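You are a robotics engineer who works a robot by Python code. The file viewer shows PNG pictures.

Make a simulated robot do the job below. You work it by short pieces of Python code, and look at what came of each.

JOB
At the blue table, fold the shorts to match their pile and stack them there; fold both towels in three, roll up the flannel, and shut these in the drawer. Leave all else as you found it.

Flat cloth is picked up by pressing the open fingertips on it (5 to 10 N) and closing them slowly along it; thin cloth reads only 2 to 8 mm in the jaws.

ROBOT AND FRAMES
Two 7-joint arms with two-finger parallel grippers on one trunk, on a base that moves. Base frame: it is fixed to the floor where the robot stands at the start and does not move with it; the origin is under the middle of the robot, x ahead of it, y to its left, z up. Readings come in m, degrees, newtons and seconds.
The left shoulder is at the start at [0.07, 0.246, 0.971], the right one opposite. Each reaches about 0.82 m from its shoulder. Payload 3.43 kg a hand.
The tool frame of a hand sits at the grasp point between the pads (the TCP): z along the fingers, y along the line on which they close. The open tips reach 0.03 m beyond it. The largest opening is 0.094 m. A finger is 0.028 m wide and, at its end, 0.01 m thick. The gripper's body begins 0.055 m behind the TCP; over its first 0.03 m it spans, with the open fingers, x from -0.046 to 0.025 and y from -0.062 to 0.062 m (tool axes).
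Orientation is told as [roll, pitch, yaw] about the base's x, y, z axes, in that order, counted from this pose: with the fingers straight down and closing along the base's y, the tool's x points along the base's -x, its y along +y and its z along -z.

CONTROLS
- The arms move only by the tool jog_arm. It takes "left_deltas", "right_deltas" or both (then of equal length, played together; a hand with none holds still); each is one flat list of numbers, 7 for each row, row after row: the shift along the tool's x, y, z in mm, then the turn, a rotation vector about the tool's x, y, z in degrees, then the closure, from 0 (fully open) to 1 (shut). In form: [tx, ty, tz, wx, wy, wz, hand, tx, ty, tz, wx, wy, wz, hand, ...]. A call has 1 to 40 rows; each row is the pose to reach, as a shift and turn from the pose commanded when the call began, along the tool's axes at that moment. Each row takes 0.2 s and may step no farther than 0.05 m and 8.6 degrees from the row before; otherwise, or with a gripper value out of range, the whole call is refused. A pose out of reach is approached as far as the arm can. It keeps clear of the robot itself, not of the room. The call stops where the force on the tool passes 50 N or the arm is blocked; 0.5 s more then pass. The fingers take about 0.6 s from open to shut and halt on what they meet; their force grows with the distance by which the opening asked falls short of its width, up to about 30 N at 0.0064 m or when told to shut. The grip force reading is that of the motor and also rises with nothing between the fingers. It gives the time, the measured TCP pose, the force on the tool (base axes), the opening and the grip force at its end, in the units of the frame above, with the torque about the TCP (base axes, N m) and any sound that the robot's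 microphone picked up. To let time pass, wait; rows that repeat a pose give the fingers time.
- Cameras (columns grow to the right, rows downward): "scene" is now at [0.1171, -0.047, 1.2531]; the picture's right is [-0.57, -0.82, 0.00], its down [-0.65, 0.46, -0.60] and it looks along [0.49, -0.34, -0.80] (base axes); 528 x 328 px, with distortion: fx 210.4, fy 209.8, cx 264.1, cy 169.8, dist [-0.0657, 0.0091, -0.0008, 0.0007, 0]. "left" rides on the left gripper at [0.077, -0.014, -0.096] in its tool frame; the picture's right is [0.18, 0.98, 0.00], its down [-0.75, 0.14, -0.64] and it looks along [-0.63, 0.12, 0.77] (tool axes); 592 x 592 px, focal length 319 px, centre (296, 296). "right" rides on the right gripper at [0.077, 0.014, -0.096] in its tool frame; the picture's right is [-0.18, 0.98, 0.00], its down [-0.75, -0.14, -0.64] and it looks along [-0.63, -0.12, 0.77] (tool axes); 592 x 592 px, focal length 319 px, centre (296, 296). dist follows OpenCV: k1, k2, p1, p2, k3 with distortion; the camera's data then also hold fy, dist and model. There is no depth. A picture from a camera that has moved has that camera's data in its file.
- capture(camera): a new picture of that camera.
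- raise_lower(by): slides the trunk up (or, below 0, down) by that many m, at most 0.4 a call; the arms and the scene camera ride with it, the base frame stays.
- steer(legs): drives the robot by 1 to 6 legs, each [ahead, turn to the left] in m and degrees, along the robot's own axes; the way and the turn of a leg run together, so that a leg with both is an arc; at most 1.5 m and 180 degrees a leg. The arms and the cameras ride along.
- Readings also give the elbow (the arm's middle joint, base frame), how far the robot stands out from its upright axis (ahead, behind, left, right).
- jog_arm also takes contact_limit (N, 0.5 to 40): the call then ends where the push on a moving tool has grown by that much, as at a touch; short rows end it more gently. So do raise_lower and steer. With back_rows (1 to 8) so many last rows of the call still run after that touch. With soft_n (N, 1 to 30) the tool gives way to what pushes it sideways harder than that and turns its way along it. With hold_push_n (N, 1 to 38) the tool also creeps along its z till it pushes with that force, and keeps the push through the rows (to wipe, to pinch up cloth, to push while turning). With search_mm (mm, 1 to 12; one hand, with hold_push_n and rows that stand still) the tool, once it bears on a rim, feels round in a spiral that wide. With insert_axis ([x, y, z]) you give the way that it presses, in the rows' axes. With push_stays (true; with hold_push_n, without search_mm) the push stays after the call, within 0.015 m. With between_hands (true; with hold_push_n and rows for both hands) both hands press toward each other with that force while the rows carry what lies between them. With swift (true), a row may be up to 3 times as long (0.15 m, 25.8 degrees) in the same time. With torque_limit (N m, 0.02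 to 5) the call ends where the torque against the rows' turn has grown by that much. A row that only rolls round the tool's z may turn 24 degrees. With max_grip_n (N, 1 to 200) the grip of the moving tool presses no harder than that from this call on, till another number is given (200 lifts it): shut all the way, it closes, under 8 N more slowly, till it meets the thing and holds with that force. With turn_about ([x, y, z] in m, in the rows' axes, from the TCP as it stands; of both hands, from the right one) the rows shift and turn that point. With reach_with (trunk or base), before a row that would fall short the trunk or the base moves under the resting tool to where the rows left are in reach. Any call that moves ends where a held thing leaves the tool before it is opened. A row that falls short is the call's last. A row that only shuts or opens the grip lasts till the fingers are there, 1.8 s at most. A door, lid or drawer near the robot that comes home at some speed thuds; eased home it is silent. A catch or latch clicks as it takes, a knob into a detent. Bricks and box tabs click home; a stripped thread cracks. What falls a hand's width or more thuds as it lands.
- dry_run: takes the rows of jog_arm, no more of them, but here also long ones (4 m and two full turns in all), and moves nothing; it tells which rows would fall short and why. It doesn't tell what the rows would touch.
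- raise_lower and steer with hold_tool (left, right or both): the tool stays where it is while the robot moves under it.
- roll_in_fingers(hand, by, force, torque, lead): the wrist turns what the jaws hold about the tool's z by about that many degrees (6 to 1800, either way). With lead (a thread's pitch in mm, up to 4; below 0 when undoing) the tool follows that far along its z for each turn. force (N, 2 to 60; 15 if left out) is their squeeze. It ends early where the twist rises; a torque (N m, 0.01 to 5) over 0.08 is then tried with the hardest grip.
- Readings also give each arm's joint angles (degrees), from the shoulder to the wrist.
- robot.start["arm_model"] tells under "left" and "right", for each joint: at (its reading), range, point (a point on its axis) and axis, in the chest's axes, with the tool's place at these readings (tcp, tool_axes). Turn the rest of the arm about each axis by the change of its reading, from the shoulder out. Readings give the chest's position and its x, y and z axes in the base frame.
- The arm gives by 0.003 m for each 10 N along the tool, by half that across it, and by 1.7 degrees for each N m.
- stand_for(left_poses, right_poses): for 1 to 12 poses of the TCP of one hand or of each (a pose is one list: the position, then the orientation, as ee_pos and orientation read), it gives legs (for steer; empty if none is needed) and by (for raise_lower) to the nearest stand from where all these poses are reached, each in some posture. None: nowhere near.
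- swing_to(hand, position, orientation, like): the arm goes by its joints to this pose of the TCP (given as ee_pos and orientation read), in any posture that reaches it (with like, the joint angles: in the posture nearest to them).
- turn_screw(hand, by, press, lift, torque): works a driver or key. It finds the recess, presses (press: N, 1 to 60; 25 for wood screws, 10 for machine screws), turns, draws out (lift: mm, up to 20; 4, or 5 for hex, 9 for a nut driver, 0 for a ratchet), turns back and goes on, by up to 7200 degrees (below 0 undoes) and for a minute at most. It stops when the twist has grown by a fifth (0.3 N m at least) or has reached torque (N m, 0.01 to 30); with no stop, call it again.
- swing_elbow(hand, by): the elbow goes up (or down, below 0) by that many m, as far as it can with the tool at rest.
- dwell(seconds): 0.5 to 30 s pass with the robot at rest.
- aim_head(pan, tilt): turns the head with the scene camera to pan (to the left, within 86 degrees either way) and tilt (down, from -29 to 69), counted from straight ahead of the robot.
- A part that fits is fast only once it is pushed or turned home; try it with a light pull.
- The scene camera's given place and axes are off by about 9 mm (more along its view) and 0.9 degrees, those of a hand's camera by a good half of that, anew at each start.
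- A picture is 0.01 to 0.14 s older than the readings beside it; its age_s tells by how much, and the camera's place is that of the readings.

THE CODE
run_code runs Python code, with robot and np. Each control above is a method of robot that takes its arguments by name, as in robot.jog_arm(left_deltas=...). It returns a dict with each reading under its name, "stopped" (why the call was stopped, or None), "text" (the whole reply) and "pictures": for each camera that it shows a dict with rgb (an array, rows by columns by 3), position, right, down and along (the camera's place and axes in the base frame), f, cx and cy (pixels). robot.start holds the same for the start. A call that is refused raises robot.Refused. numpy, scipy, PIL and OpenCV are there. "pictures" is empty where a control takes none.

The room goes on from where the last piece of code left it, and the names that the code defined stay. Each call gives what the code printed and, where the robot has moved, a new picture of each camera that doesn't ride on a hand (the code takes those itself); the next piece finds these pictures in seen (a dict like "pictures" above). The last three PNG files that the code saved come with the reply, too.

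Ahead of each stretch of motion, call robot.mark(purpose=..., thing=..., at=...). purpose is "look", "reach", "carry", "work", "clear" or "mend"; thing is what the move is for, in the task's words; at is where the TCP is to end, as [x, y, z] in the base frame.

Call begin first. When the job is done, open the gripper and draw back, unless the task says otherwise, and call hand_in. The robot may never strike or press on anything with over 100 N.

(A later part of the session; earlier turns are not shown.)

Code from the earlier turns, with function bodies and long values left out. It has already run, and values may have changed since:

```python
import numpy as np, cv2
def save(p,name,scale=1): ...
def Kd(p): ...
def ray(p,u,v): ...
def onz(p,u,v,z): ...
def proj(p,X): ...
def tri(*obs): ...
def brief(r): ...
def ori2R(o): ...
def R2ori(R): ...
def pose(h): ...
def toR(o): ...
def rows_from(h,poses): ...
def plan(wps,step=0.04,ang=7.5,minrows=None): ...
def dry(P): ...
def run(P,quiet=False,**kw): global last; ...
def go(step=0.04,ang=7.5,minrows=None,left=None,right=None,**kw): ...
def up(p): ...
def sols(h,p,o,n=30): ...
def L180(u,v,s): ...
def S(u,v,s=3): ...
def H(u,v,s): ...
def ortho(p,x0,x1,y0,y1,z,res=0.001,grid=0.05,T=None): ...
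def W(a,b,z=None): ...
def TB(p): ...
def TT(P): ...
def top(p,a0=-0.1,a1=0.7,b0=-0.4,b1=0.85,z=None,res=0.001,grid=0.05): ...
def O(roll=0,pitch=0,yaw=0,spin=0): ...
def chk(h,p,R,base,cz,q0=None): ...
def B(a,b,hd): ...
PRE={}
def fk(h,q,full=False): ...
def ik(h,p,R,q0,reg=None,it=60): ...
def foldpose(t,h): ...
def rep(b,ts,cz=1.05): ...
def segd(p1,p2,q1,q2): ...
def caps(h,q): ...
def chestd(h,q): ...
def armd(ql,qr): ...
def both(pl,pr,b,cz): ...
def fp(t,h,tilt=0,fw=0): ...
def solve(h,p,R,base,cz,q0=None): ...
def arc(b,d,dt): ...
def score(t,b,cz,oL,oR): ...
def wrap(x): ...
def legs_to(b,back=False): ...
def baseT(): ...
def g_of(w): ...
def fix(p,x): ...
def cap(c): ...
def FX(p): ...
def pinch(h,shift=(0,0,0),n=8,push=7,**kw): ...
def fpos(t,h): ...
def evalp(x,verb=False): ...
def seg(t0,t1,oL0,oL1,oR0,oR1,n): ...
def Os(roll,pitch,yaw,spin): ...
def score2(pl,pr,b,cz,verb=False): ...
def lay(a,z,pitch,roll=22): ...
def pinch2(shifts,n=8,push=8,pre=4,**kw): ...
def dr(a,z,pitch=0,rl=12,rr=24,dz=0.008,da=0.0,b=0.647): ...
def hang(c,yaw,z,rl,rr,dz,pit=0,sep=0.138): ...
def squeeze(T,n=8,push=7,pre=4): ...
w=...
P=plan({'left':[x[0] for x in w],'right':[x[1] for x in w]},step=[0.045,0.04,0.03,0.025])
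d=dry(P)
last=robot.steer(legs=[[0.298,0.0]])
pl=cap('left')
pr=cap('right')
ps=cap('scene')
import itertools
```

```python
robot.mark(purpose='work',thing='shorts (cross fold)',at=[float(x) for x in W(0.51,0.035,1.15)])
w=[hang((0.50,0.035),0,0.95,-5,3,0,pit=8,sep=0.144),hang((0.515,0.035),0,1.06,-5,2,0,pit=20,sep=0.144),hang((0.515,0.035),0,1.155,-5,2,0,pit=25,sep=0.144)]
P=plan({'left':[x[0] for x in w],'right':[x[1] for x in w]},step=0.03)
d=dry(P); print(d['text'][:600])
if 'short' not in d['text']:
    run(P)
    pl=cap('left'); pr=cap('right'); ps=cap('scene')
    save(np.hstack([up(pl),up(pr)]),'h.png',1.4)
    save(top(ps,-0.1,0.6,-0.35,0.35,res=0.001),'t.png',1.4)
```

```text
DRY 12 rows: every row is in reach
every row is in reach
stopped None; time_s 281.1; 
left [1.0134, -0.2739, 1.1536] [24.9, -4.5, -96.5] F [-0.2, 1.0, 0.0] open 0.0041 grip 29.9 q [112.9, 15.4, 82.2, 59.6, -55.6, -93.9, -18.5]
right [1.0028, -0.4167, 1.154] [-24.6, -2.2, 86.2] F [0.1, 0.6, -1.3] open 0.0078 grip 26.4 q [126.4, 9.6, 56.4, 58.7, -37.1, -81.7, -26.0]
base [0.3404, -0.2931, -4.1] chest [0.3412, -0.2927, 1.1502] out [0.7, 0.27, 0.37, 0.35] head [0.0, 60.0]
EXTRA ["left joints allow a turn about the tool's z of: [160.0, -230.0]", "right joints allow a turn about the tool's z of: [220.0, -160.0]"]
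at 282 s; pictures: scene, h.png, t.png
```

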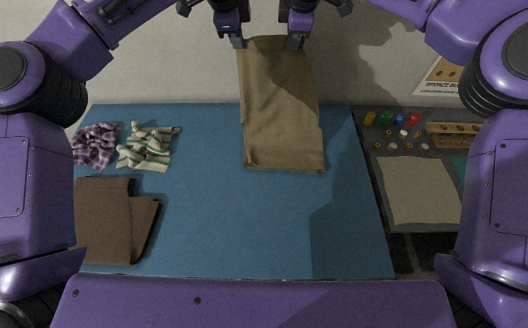

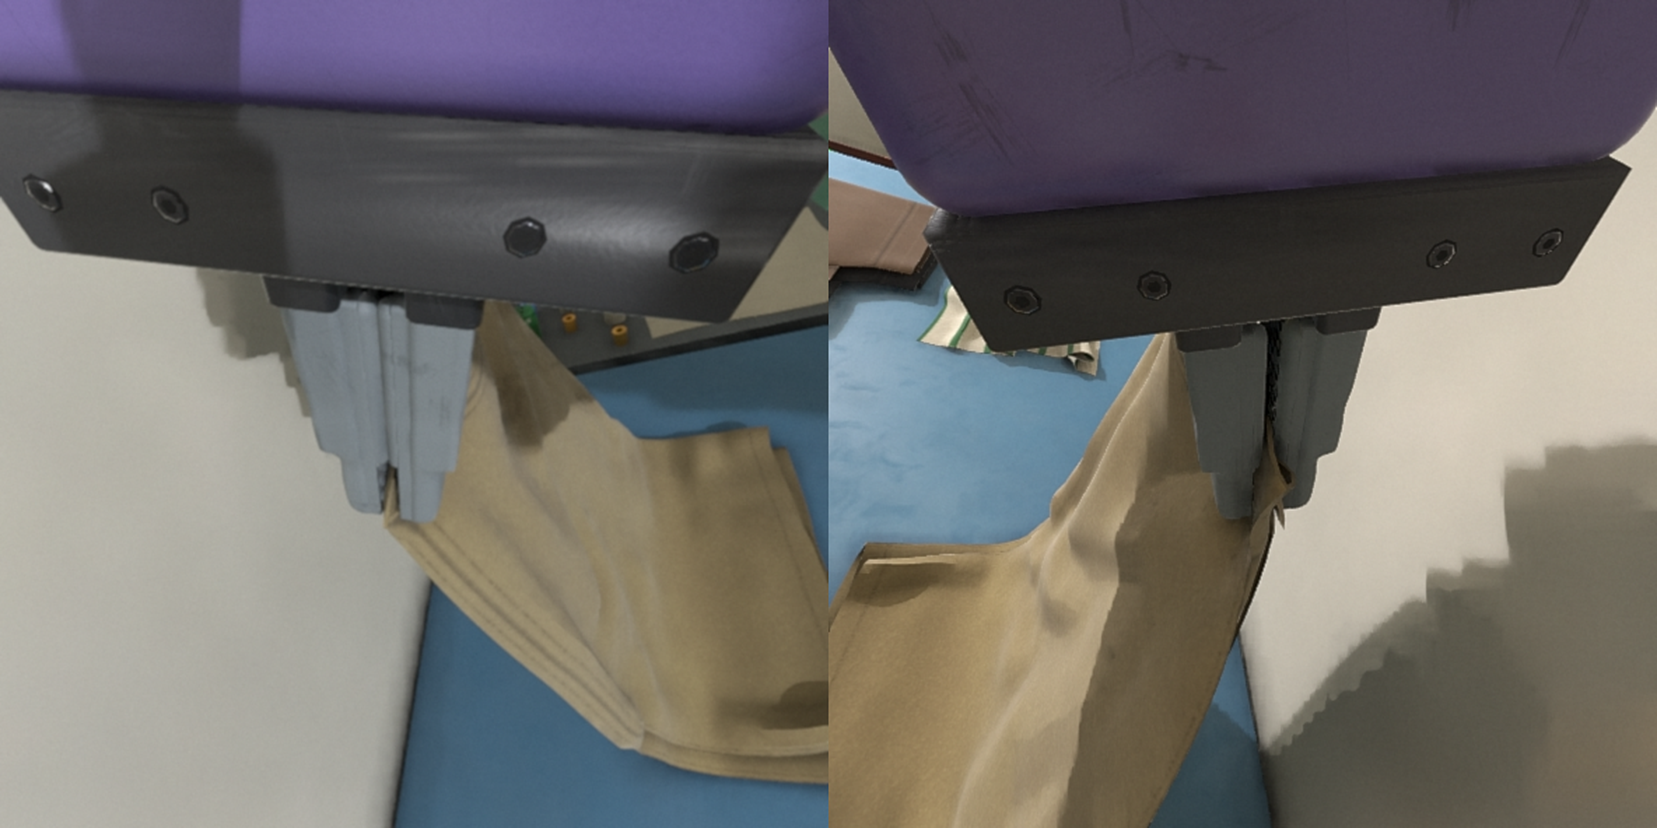

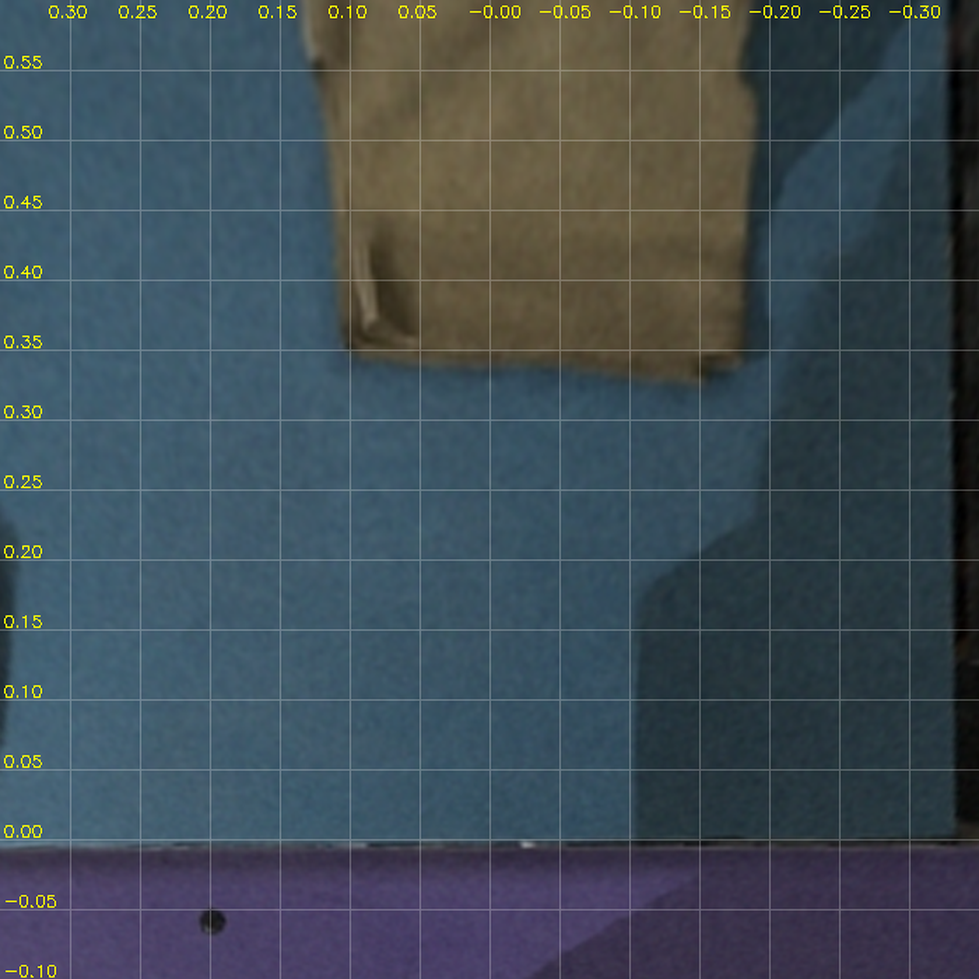

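```python
robot.mark(purpose='work',thing='shorts (cross fold)',at=[float(x) for x in W(-0.08,0.035,0.99)])
w=[hang((0.42,0.035),0,1.145,-5,2,0,pit=20,sep=0.144),hang((0.31,0.035),0,1.085,-5,2,0,pit=12,sep=0.144),hang((0.225,0.035),0,0.995,-5,2,0,pit=5,sep=0.144)]
P=plan({'left':[x[0] for x in w],'right':[x[1] for x in w]},step=0.03)
d=dry(P); print(d['text'][:600])
if 'short' not in d['text']:
    run(P,quiet=True)
    pl0=cap('left'); pr0=cap('right')
    last=robot.steer(legs=[[-0.305,0.0]]); brief(last); print(baseT())
    pl=cap('left'); pr=cap('right'); ps=cap('scene')
    save(np.vstack([np.hstack([up(pl0),up(pr0)]),np.hstack([up(pl),up(pr)])]),'h.png',1.0)
    save(top(ps,-0.2,0.5,-0.35,0.35,res=0.001),'t.png',1.4)
```

```text
DRY 14 rows: every row is in reach
every row is in reach
stopped None; time_s 287.8; 
left [0.417, -0.2276, 0.9954] [5.6, -5.3, -94.8] F [0.1, -3.5, -0.6] open 0.0041 grip 29.6 q [114.1, 40.4, 73.7, 127.7, -55.3, -86.8, 19.5]
right [0.4063, -0.3728, 0.9939] [-5.6, -2.1, 86.2] F [0.6, 4.2, -0.4] open 0.0078 grip 27.4 q [141.4, 26.2, 49.2, 126.9, -44.7, -63.1, 3.6]
base [0.0359, -0.268, -4.1] chest [0.0353, -0.2697, 1.1503] out [0.42, 0.27, 0.48, 0.43] head [0.0, 60.0]
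[-0.4583  0.0369  0.3   ]
at 288 s; pictures: scene, h.png, t.png
```

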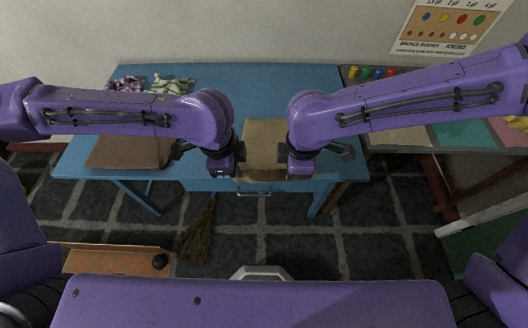

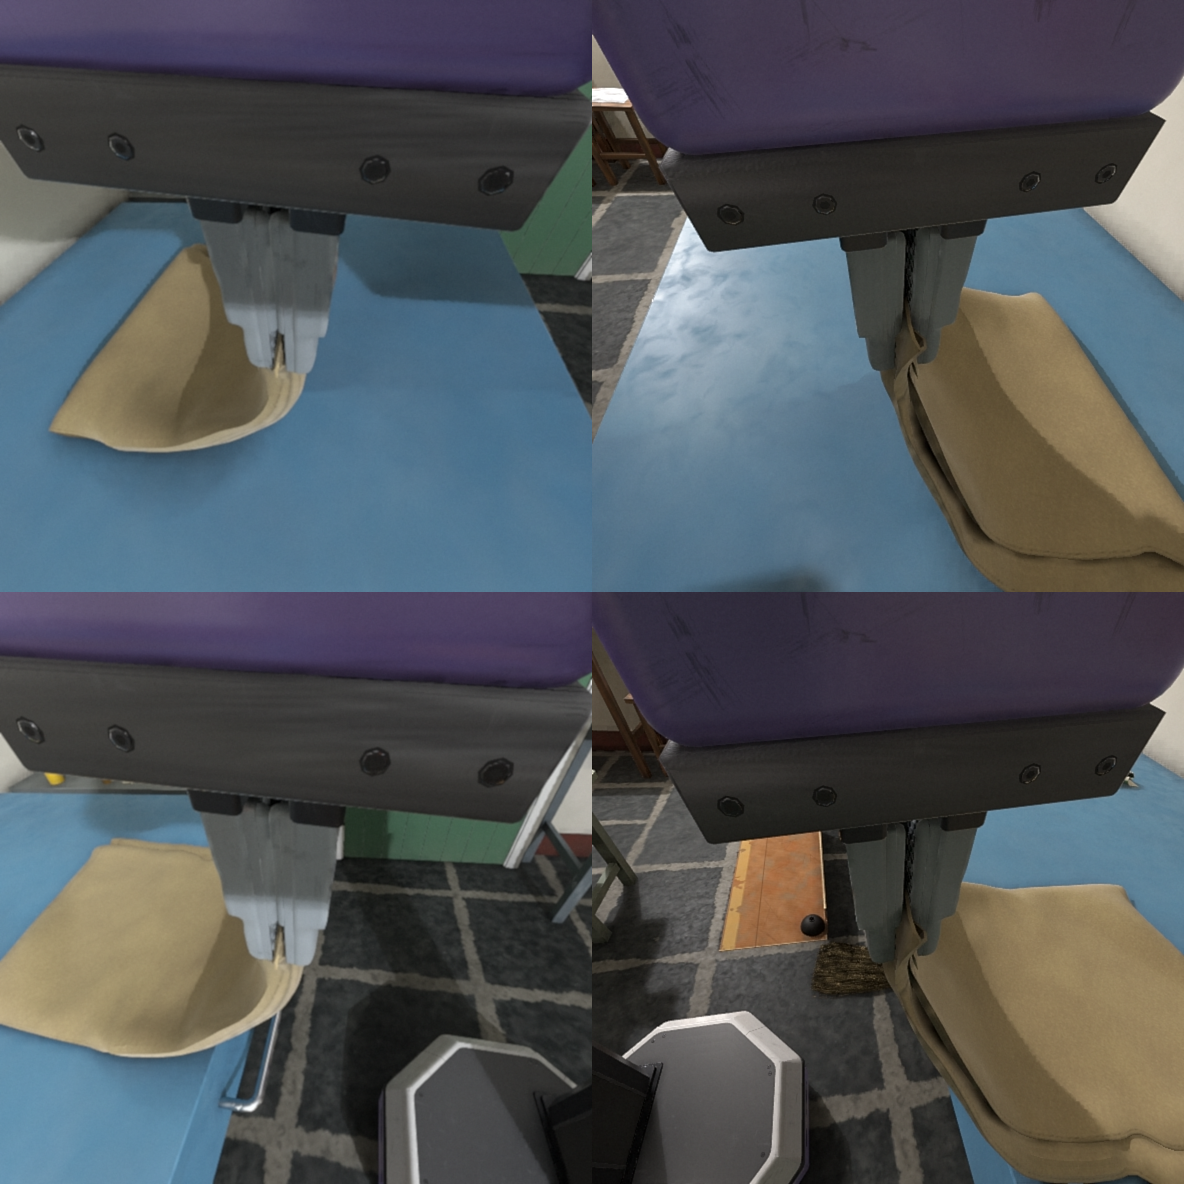

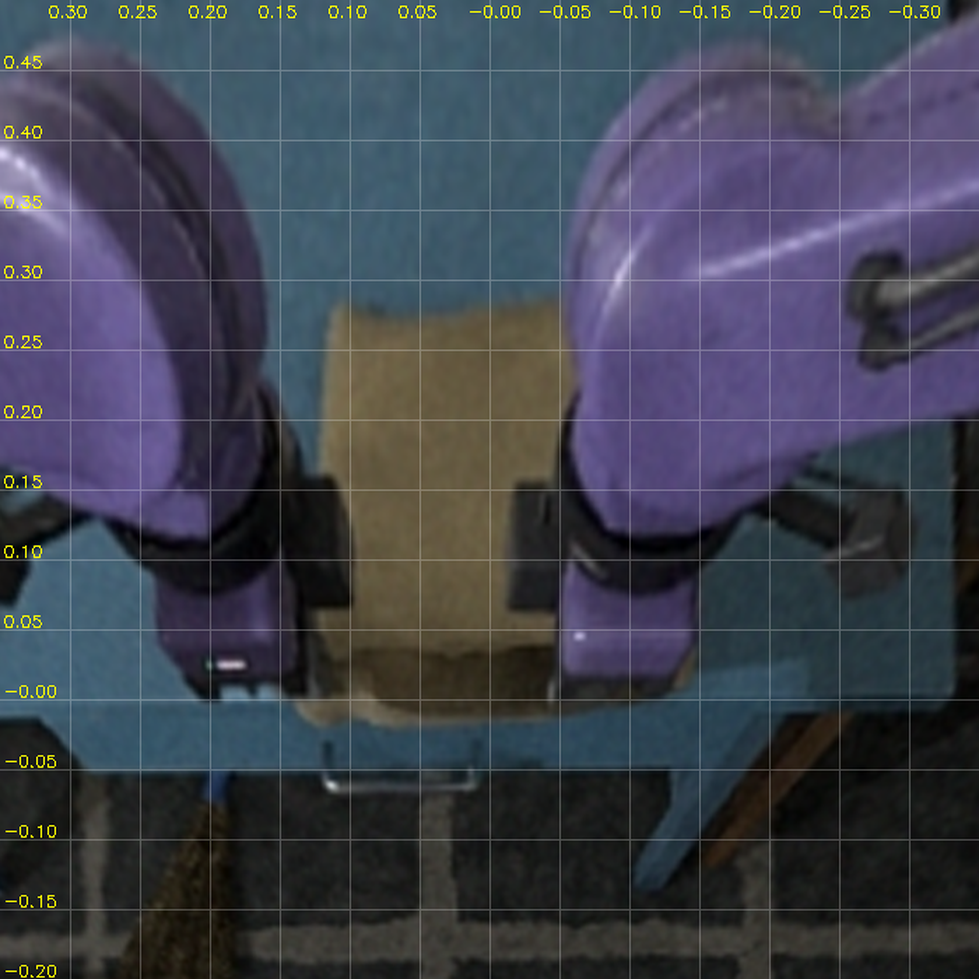

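```python
robot.mark(purpose='work',thing='shorts (cross fold)',at=[float(x) for x in W(0.175,0.035,0.885)])
pts=[(-0.138,1.04,0),(-0.07,1.062,0),(0.0,1.052,2),(0.075,1.02,4),(0.14,0.955,3),(0.175,0.885,0)]
w=[hang((a,0.035),0,z,-5,3,0,pit=p,sep=0.143) for a,z,p in pts]
P=plan({'left':[x[0] for x in w],'right':[x[1] for x in w]},step=0.028)
d=dry(P); print(d['text'][:600])
if 'short' not in d['text']:
    run(P)
    pl=cap('left'); pr=cap('right'); ps=cap('scene')
    save(np.hstack([up(pl),up(pr)]),'h.png',1.4)
    save(top(ps,-0.15,0.4,-0.3,0.25,z=0.81,res=0.0005),'t.png',1.0)
```

```text
DRY 19 rows: every row is in reach
every row is in reach
stopped None; time_s 292.3; 
left [0.6735, -0.2478, 0.8844] [-0.1, -4.9, -94.5] F [0.1, -0.2, 0.1] open 0.0041 grip 30.0 q [88.7, 10.2, 75.8, 49.7, -51.1, -89.8, -25.8]
right [0.6622, -0.3894, 0.8843] [-0.1, -2.9, 85.7] F [0.1, -0.2, -0.1] open 0.0078 grip 26.4 q [99.0, 4.7, 51.8, 49.8, -32.0, -79.6, -32.7]
base [0.0359, -0.268, -4.1] chest [0.0365, -0.2696, 1.1512] out [0.69, 0.27, 0.34, 0.33] head [0.0, 60.0]
EXTRA ["left joints allow a turn about the tool's z of: [150.0, -220.0]", "right joints allow a turn about the tool's z of: [230.0, -150.0]"]
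at 293 s; pictures: scene, h.png, t.png
```

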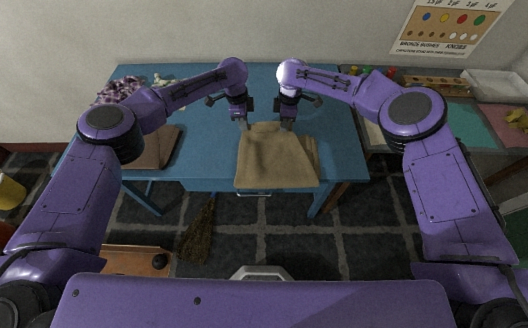

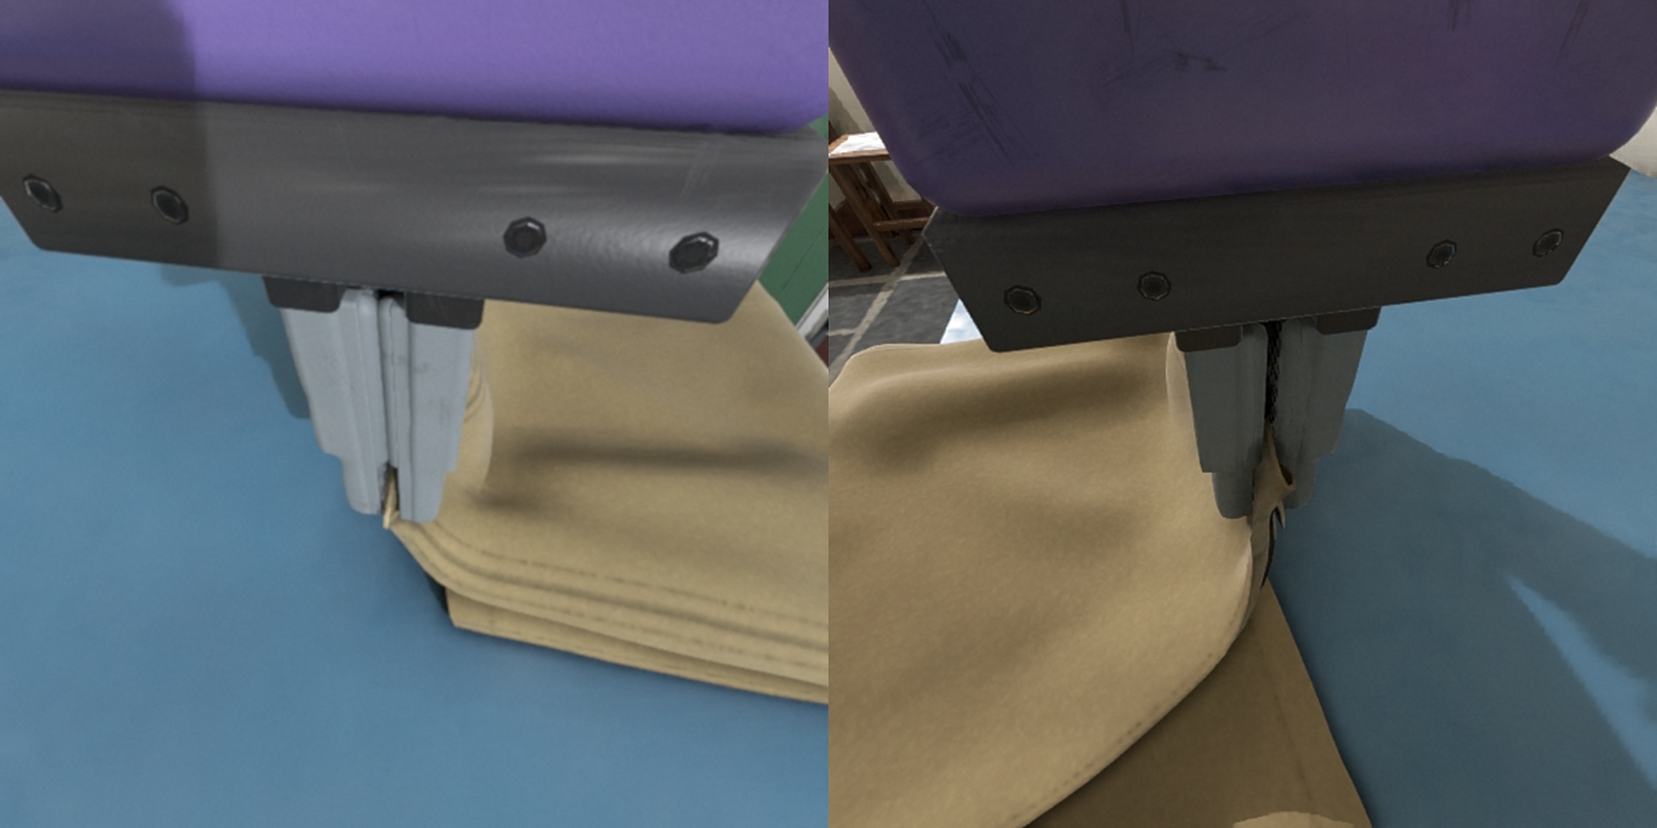

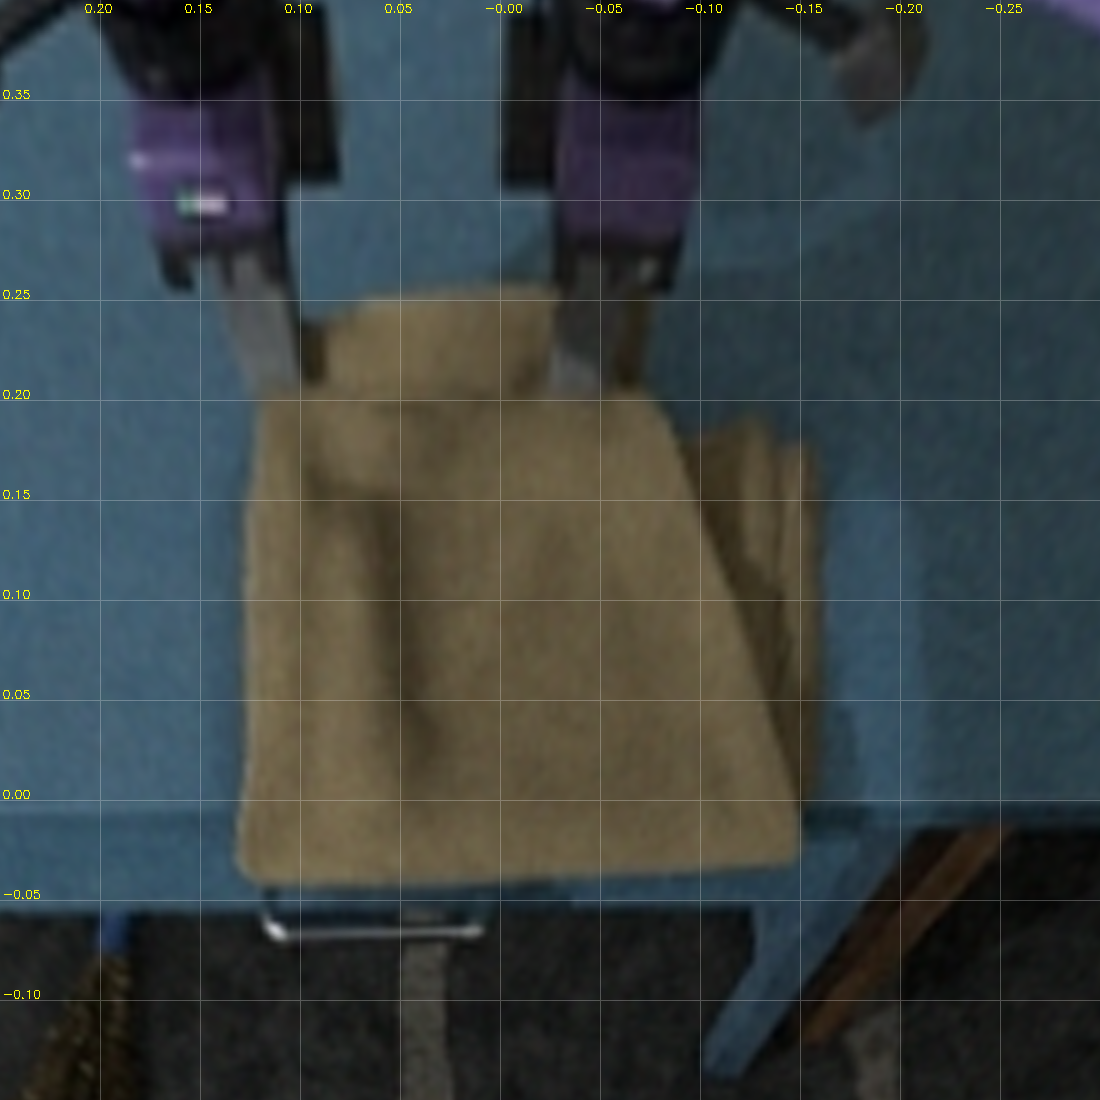

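```python
robot.mark(purpose='clear',thing='shorts (lay the waistband down)',at=[float(x) for x in W(0.215,0.035,0.875)])
w=[(hang((0.188,0.035),0,0.858,-5,3,0,pit=0,sep=0.143),1.0),(hang((0.196,0.035),0,0.843,-4,3,0.002,pit=0,sep=0.143),1.0),(hang((0.214,0.035),0,0.845,-4,3,0.002,pit=3,sep=0.145),g_of(0.05)),(hang((0.222,0.035),0,0.875,-4,3,0.0,pit=6,sep=0.15),g_of(0.05))]
P=plan({'left':[(*x[0][0],x[1]) for x in w],'right':[(*x[0][1],x[1]) for x in w]},step=0.02,minrows=[2,2,4,2])
d=dry(P); print(d['text'][:600])
if 'short' not in d['text']:
    run(P)
    pl=cap('left'); pr=cap('right'); ps=cap('scene')
    save(np.hstack([up(pl),up(pr)]),'h.png',1.4)
    save(top(ps,-0.15,0.4,-0.3,0.25,z=0.81,res=0.0005),'t.png',1.0)
```

```text
DRY 10 rows: every row is in reach
every row is in reach
stopped None; time_s 295.8; 
left [0.7198, -0.2465, 0.8752] [6.2, -4.1, -94.8] F [-0.4, 0.7, 0.0] open 0.0503 grip 0.1 q [85.7, 2.0, 77.1, 32.3, -55.9, -85.5, -35.7]
right [0.7083, -0.3977, 0.8745] [-5.9, -3.2, 85.8] F [0.5, -0.2, 0.1] open 0.05 grip 0.1 q [92.5, -1.9, 51.0, 31.4, -31.7, -78.4, -40.9]
base [0.0359, -0.268, -4.1] chest [0.0367, -0.2698, 1.1499] out [0.72, 0.27, 0.31, 0.31] head [0.0, 60.0]
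EXTRA ["left joints allow a turn about the tool's z of: [140.0, -210.0]", "right joints allow a turn about the tool's z of: [220.0, -130.0]"]
at 296 s; pictures: scene, h.png, t.png
```

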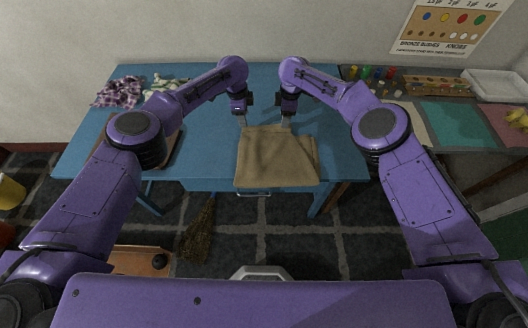

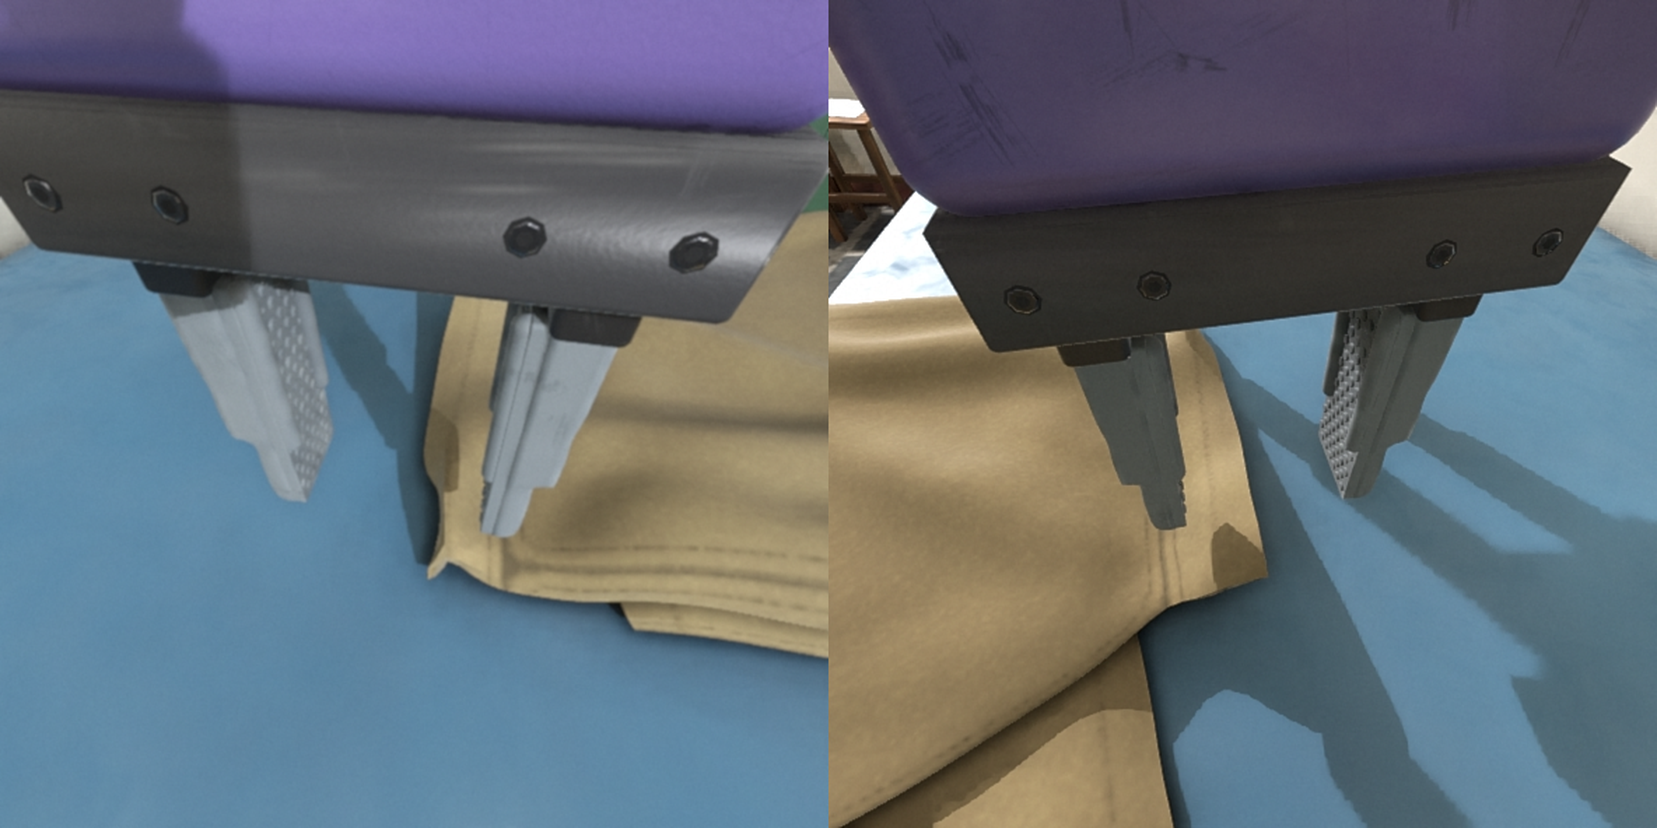

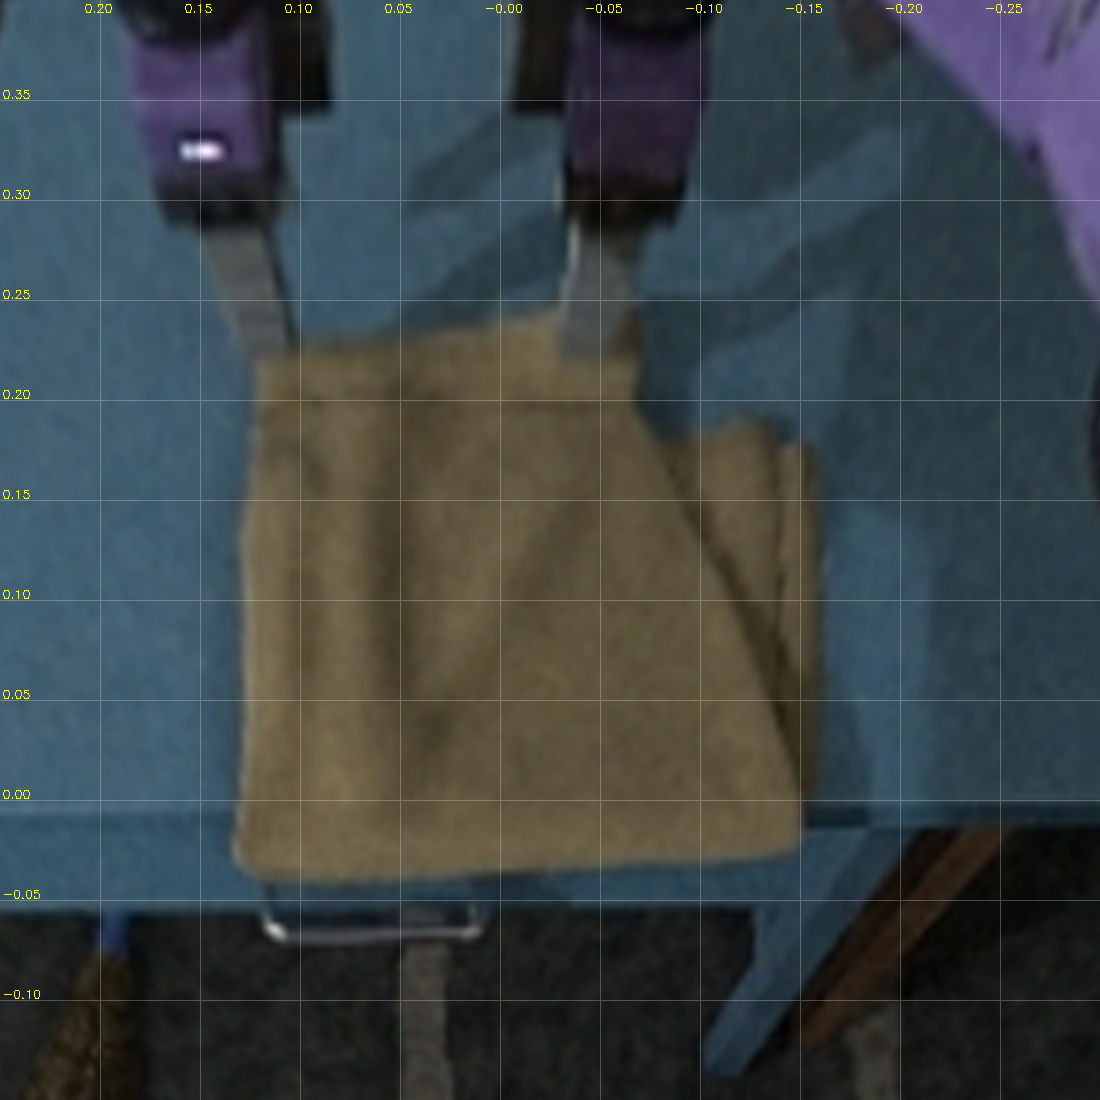

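```python
def chk(pl_,pr_,b,cz,ql0=None,qr0=None):
    best={}
    for h,p in (('left',pl_),('right',pr_)):
        c=[]
        for q0 in [(70,10,20,50,-20,10,0),(60,30,50,90,-60,-30,0),(40,40,60,110,-80,0,20),(60,10,50,70,-60,-40,-30)]:
            q,e=solve(h,*p,B(*b),cz,np.array(q0,float))
            c.append((e>0.002,-min(chestd(h,q),0.05)-0.001*min(q[1]+20,20),e,q))
        c.sort(key=lambda x:x[:2]); best[h]=c[0]
    ql,qr=best['left'][3],best['right'][3]
    return round(best['left'][2],3),round(best['right'][2],3),round(chestd('left',ql),3),round(chestd('right',qr),3),round(armd(ql,qr),3),ql.round(0),qr.round(0)
for b in [(-0.49,0.30,15),(-0.49,0.30,22)]:
  for yl,yr in [(0,0),(0,12),(0,20)]:
    for a,z,pp in [(0.26,1.06,-68),(0.02,0.855,-62)]:
        print(b,yl,yr,a,chk((W(a,0.626,z),O(0,pp,yl,-90)),(W(a,0.436,z),O(0,pp,yr,90)),b,1.1))
print()
for cz in [1.1,1.15,1.22]:
  for pp in [-55,-62]:
    print(cz,pp,chk((W(-0.075,0.092,0.835),O(0,pp,0,-90)),(W(-0.07,-0.098,0.835),O(0,pp,14,90)),tuple(baseT()),cz))
print(PRE['left'][7],PRE['right'][7])
```

```text
(-0.49, 0.3, 15) 0 0 0.26 (0.0, 0.0, np.float64(0.158), np.float64(0.115), np.float64(0.07), array([ 115.,   14.,   44.,   58., -103.,  -15.,  -22.]), array([122.,  -6.,  35.,  61., -93., -56.,  25.]))
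(-0.49, 0.3, 15) 0 0 0.02 (0.001, 0.0, np.float64(0.179), np.float64(0.099), np.float64(0.07), array([  73.,   61.,   82.,  117., -161.,  -49.,    6.]), array([122., -19.,  37., 102., -96., -80.,  80.]))
(-0.49, 0.3, 15) 0 12 0.26 (0.0, 0.0, np.float64(0.158), np.float64(0.122), np.float64(0.084), array([ 115.,   14.,   44.,   58., -103.,  -15.,  -22.]), array([ 124.,    2.,   38.,   69., -108.,  -44.,   22.]))
(-0.49, 0.3, 15) 0 12 0.02 (0.001, 0.0, np.float64(0.179), np.float64(0.125), np.float64(0.083), array([  73.,   61.,   82.,  117., -161.,  -49.,    6.]), array([ 117.,   -6.,   41.,  108., -115.,  -82.,   75.]))
(-0.49, 0.3, 15) 0 20 0.26 (0.0, 0.0, np.float64(0.158), np.float64(0.131), np.float64(0.092), array([ 115.,   14.,   44.,   58., -103.,  -15.,  -22.]), array([ 123.,    7.,   41.,   71., -116.,  -36.,   17.]))
(-0.49, 0.3, 15) 0 20 0.02 (0.001, 0.0, np.float64(0.179), np.float64(0.139), np.float64(0.091), array([  73.,   61.,   82.,  117., -161.,  -49.,    6.]), array([ 113.,    3.,   43.,  111., -128.,  -81.,   68.]))
(-0.49, 0.3, 22) 0 0 0.26 (0.0, 0.0, np.float64(0.151), np.float64(0.117), np.float64(0.07), array([105.,   3.,  58.,  40., -82., -20., -53.]), array([128.,   2.,  31.,  73., -96., -58.,  33.]))
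(-0.49, 0.3, 22) 0 0 0.02 (0.0, 0.0, np.float64(0.184), np.float64(0.103), np.float64(0.07), array([  84.,   48.,   71.,  110., -161.,  -46.,   11.]), array([124., -14.,  34., 108., -95., -82.,  86.]))
(-0.49, 0.3, 22) 0 12 0.26 (0.0, 0.0, np.float64(0.151), np.float64(0.131), np.float64(0.083), array([105.,   3.,  58.,  40., -82., -20., -53.]), array([ 129.,   11.,   34.,   80., -111.,  -47.,   29.]))
(-0.49, 0.3, 22) 0 12 0.02 (0.0, 0.0, np.float64(0.184), np.float64(0.128), np.float64(0.083), array([  84.,   48.,   71.,  110., -161.,  -46.,   11.]), array([ 119.,   -0.,   37.,  114., -114.,  -86.,   81.]))
(-0.49, 0.3, 22) 0 20 0.26 (0.0, 0.0, np.float64(0.151), np.float64(0.145), np.float64(0.092), array([105.,   3.,  58.,  40., -82., -20., -53.]), array([ 128.,   17.,   37.,   82., -121.,  -40.,   24.]))
(-0.49, 0.3, 22) 0 20 0.02 (0.0, 0.0, np.float64(0.184), np.float64(0.127), np.float64(0.091), array([  84.,   48.,   71.,  110., -161.,  -46.,   11.]), array([ 120.,    2.,   35.,  118., -125.,  -81.,   79.]))

1.1 -55 (0.0, 0.028, np.float64(0.008), np.float64(0.034), np.float64(0.077), array([ 116.,    1.,   43.,  136., -113., -101.,   92.]), array([ 102.,   42.,   37.,  141., -157.,  -86.,   54.]))
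1.1 -62 (0.0, 0.022, np.float64(-0.004), np.float64(0.016), np.float64(0.08), array([ 101.,    9.,   46.,  135., -116., -123.,   93.]), array([ 105.,   33.,   28.,  141., -161.,  -98.,   72.]))
1.15 -55 (0.0, 0.0, np.float64(0.008), np.float64(0.017), np.float64(0.084), array([  97.,    9.,   43.,  129., -122., -111.,   88.]), array([ 103.,   35.,   28.,  140., -161.,  -89.,   67.]))
1.15 -62 (0.0, 0.0, np.float64(0.002), np.float64(0.01), np.float64(0.085), array([  96.,    3.,   40.,  128., -120., -121.,   98.]), array([ 103.,   25.,   22.,  138., -161., -101.,   82.]))
1.22 -55 (0.0, 0.0, np.float64(0.042), np.float64(0.048), np.float64(0.084), array([  88.,    4.,   37.,  119., -129., -109.,   90.]), array([  96.,   18.,   21.,  128., -161.,  -93.,   84.]))
1.22 -62 (0.0, 0.0, np.float64(0.049), np.float64(0.05), np.float64(0.085), array([  73.,   15.,   45.,  116., -141., -121.,   83.]), array([  92.,   16.,   19.,  125., -161., -104.,   92.]))
[[ -66.  170.]
 [ -23.  147.]
 [-147.  147.]
 [   2.  144.]
 [-164.  164.]
 [-164.  164.]
 [-172.  172.]] [[ -66.  170.]
 [ -23.  147.]
 [-147.  147.]
 [   2.  144.]
 [-164.  164.]
 [-164.  164.]
 [-172.  172.]]
at 296 s; pictures: none, as the robot has not moved
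```

```python
f1=top(ps,-1.2,0.3,-0.8,1.2,z=0.0,res=0.0025,grid=0.1)
f2=top(pr0,-1.2,0.3,-0.8,1.2,z=0.0,res=0.0025,grid=0.1)
for k in list(globals().keys()):
    v=globals()[k]
    if isinstance(v,dict) and 'rgb' in v: print(k,v.get('cam'),TB(v['position']).round(2),np.round(v['along'],2))
save(f1,'f.png',1.5)
for cz in [1.15]:
  for ba in [-0.55,-0.58,-0.62]:
    for pp in [-58]:
        print(cz,ba,pp,chk((W(-0.075,0.092,0.835),O(0,pp,0,-90)),(W(-0.07,-0.098,0.835),O(0,pp,14,90)),(ba,0.037,0),cz))
```

```text
S0 scene [-0.39  0.26  1.25] [ 0.49 -0.34 -0.8 ]
S1 scene [-0.38  0.34  1.27] [ 0.68  0.18 -0.71]
L0 left [-0.17  0.33  0.94] [ 0.63  0.12 -0.77]
R0 right [-0.17 -0.12  1.  ] [ 0.63 -0.12 -0.77]
S2 scene [-0.38  0.34  1.52] [ 0.68  0.18 -0.71]
L2 left [-0.17  0.33  1.19] [ 0.63  0.12 -0.77]
R2 right [-0.17 -0.12  1.25] [ 0.63 -0.12 -0.77]
S3 scene [-0.38  0.34  1.52] [ 0.68  0.18 -0.71]
L3 left [-0.12  0.68  1.21] [ 0.75  0.11 -0.65]
Sa None [-0.45  0.4   1.53] [ 0.14  0.81 -0.57]
Sb None [-0.44  0.21  1.53] [ 0.14 -0.81 -0.57]
Sc scene [-0.39  0.3   1.49] [ 0.47 -0.04 -0.88]
Rb1 right [-0.03 -0.2   1.22] [-0.16  0.62 -0.77]
S4 scene [-0.12 -0.17  1.49] [ 0.44  0.16 -0.88]
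L4 left [-0.29  0.31  1.21] [ 0.33  0.69 -0.65]
R4 right [ 0.48 -0.13  1.22] [-0.6   0.22 -0.77]
S5 scene [-0.12 -0.17  1.42] [ 0.44  0.16 -0.88]
L5 left [0.05 0.38 1.02] [ 0.07 -0.64 -0.77]
R5 right [0.44 0.09 0.98] [ 0.18  0.84 -0.5 ]
L6 left [0.07 0.37 0.93] [ 0.06 -0.64 -0.76]
R6 right [0.43 0.08 0.91] [ 0.17  0.84 -0.52]
R7 right [ 0.21 -0.4   1.08] [ 0.61  0.47 -0.64]
S6 scene [-0.03  0.03  1.43] [ 0.51 -0.03 -0.86]
L7 left [0.22 0.03 1.09] [-0.04 -0.64 -0.76]
L8 left [ 0.36 -0.07  0.97] [ 0.79  0.06 -0.62]
R8 right [-0.01 -0.08  0.99] [ 0.64 -0.07 -0.76]
L9 left [ 0.36 -0.01  0.93] [ 0.79  0.05 -0.61]
R9 right [-0.03 -0.01  0.95] [ 0.64 -0.07 -0.76]
L10 left [0.4  0.29 1.01] [ 0.23 -0.73 -0.64]
R10 right [ 0.47 -0.12  0.95] [ 0.    0.72 -0.69]
La left [0.17 0.02 0.93] [ 0.64 -0.01 -0.77]
Ra right [ 0.17 -0.21  0.94] [ 0.63 -0.1  -0.77]
pl left [0.2  0.19 0.96] [ 0.14 -0.7  -0.7 ]
pr right [ 0.19 -0.13  0.97] [ 0.24  0.66 -0.71]
ps scene [-0.34  0.03  1.42] [ 0.51 -0.03 -0.86]
pl0 left [0.2  0.19 1.08] [ 0.13 -0.72 -0.68]
pr0 right [ 0.2  -0.12  1.09] [ 0.23  0.65 -0.72]
1.15 -0.55 -58 (0.0, 0.0, np.float64(0.095), np.float64(0.104), np.float64(0.084), array([ 107.,    2.,   36.,  117., -128.,  -89.,   83.]), array([ 116.,   11.,   18.,  126., -161.,  -74.,   86.]))
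1.15 -0.58 -58 (0.0, 0.0, np.float64(0.124), np.float64(0.106), np.float64(0.084), array([ 108.,    2.,   34.,  113., -130.,  -83.,   79.]), array([ 122.,  -20.,    4.,  121.,  -18.,   68., -101.]))
1.15 -0.62 -58 (0.0, 0.0, np.float64(0.148), np.float64(0.109), np.float64(0.085), array([ 108.,    1.,   33.,  106., -132.,  -74.,   74.]), array([120., -20.,   2., 113., -18.,  61., -96.]))
at 296 s; pictures: f.png
```

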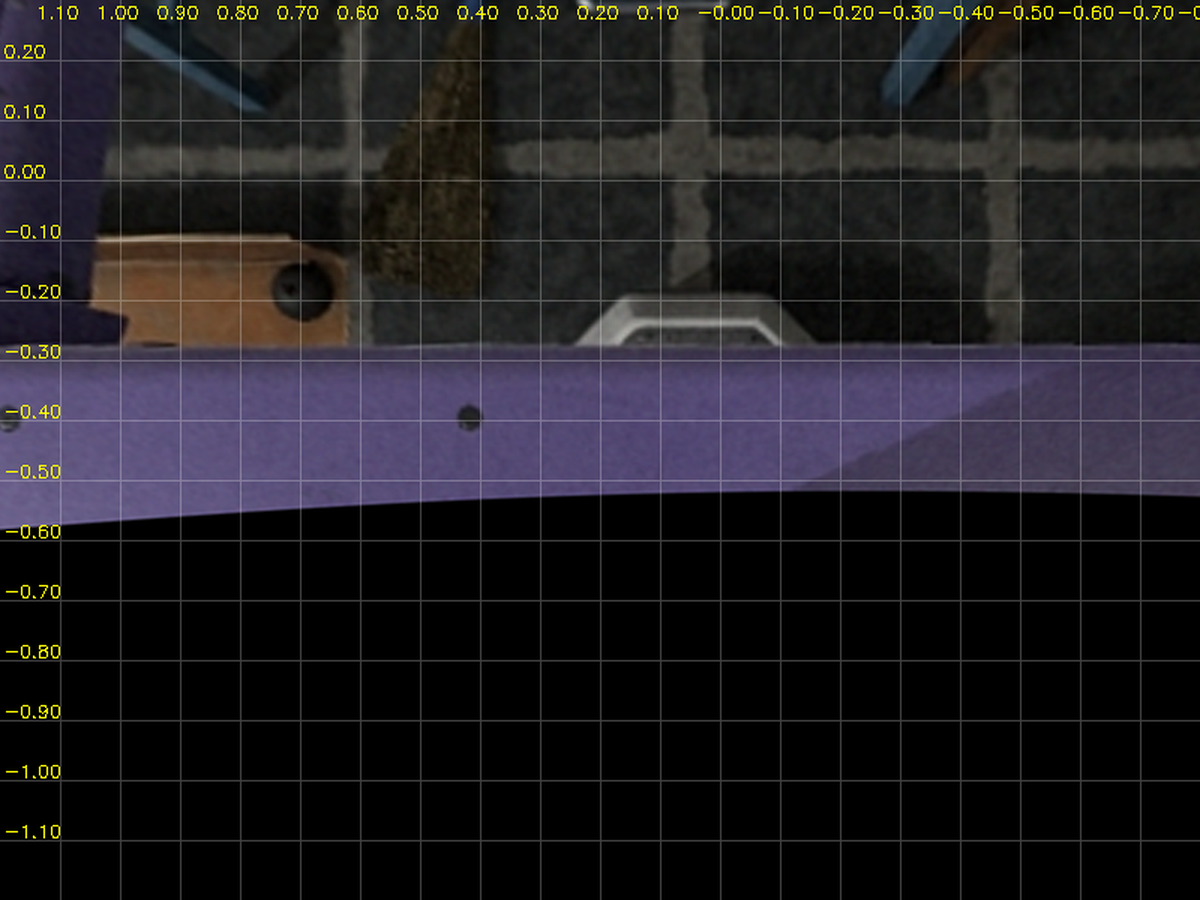

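```python
robot.mark(purpose='reach',thing='folded shorts (fold edge)',at=[float(x) for x in W(-0.08,0.0,0.835)])
P=plan({'left':[(W(0.19,0.105,0.90),O(-2,-20,0,-90),g_of(0.055)),(W(0.13,0.094,0.905),O(0,-45,0,-90),g_of(0.06))],
        'right':[(W(0.19,-0.06,0.90),O(2,-20,5,90),g_of(0.055)),(W(0.13,-0.095,0.905),O(0,-45,12,90),g_of(0.06))]},step=0.035,ang=8)
d=dry(P); print(d['text'][:600])
if 'short' not in d['text']:
    run(P)
    last=robot.steer(legs=[[-0.135,0.0]]); print(baseT())
    P=plan({'left':[(W(-0.06,0.092,0.875),O(0,-55,0,-90),None),(W(-0.085,0.092,0.83),O(0,-60,0,-90),None)],
        'right':[(W(-0.055,-0.097,0.875),O(0,-55,12,90),None),(W(-0.08,-0.102,0.83),O(0,-60,12,90),None)]},step=0.03,ang=8)
    d=dry(P); print(d['text'][:600])
    if 'short' not in d['text']:
        run(P)
    pl=cap('left'); pr=cap('right'); ps=cap('scene')
    save(np.hstack([up(pl),up(pr)]),'h.png',1.4)
    save(ps,'s.png',3)
```

```text
DRY 6 rows: every row is in reach
every row is in reach
stopped None; time_s 297.9; 
left [0.6265, -0.2573, 0.9054] [45.1, 0.1, -94.2] F [-0.1, 4.8, 0.3] open 0.0605 grip 0.1 q [102.9, 22.2, 57.7, 101.6, -115.8, -69.9, 30.8]
right [0.6126, -0.445, 0.9056] [-44.7, 0.2, 97.5] F [-0.6, -1.8, 1.4] open 0.0588 grip 0.1 q [123.7, 22.1, 30.4, 109.0, -132.6, -36.6, 31.4]
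base [0.0359, -0.268, -4.1] chest [0.0362, -0.2704, 1.1509] out [0.64, 0.27, 0.4, 0.41] head [0.0, 60.0]
EXTRA ["left joints allow a turn about the tool's z of: [230.0, -190.0]", "right joints allow a turn about the tool's z of: [170.0, -250.0]"]
[-0.594   0.0335  0.1   ]
DRY 5 rows: every row is in reach
every row is in reach
stopped None; time_s 301.3; 
left [0.4125, -0.2425, 0.8295] [60.0, 0.1, -94.3] F [0.1, 6.5, -0.1] open 0.0605 grip 0.1 q [90.4, 18.7, 49.4, 111.2, -140.0, -93.3, 64.4]
right [0.4033, -0.4356, 0.8295] [-60.0, -0.2, 97.6] F [0.2, -1.6, 2.0] open 0.0588 grip 0.1 q [108.4, 22.1, 25.1, 119.0, -163.8, -71.9, 73.4]
base [-0.0998, -0.261, -4.3] chest [-0.0982, -0.2602, 1.1516] out [0.56, 0.27, 0.39, 0.42] head [0.0, 60.0]
EXTRA ["left joints allow a turn about the tool's z of: [150.0, -140.0]", "right joints allow a turn about the tool's z of: [100.0, -100.0]"]
at 301 s; pictures: scene, h.png, s.png
```

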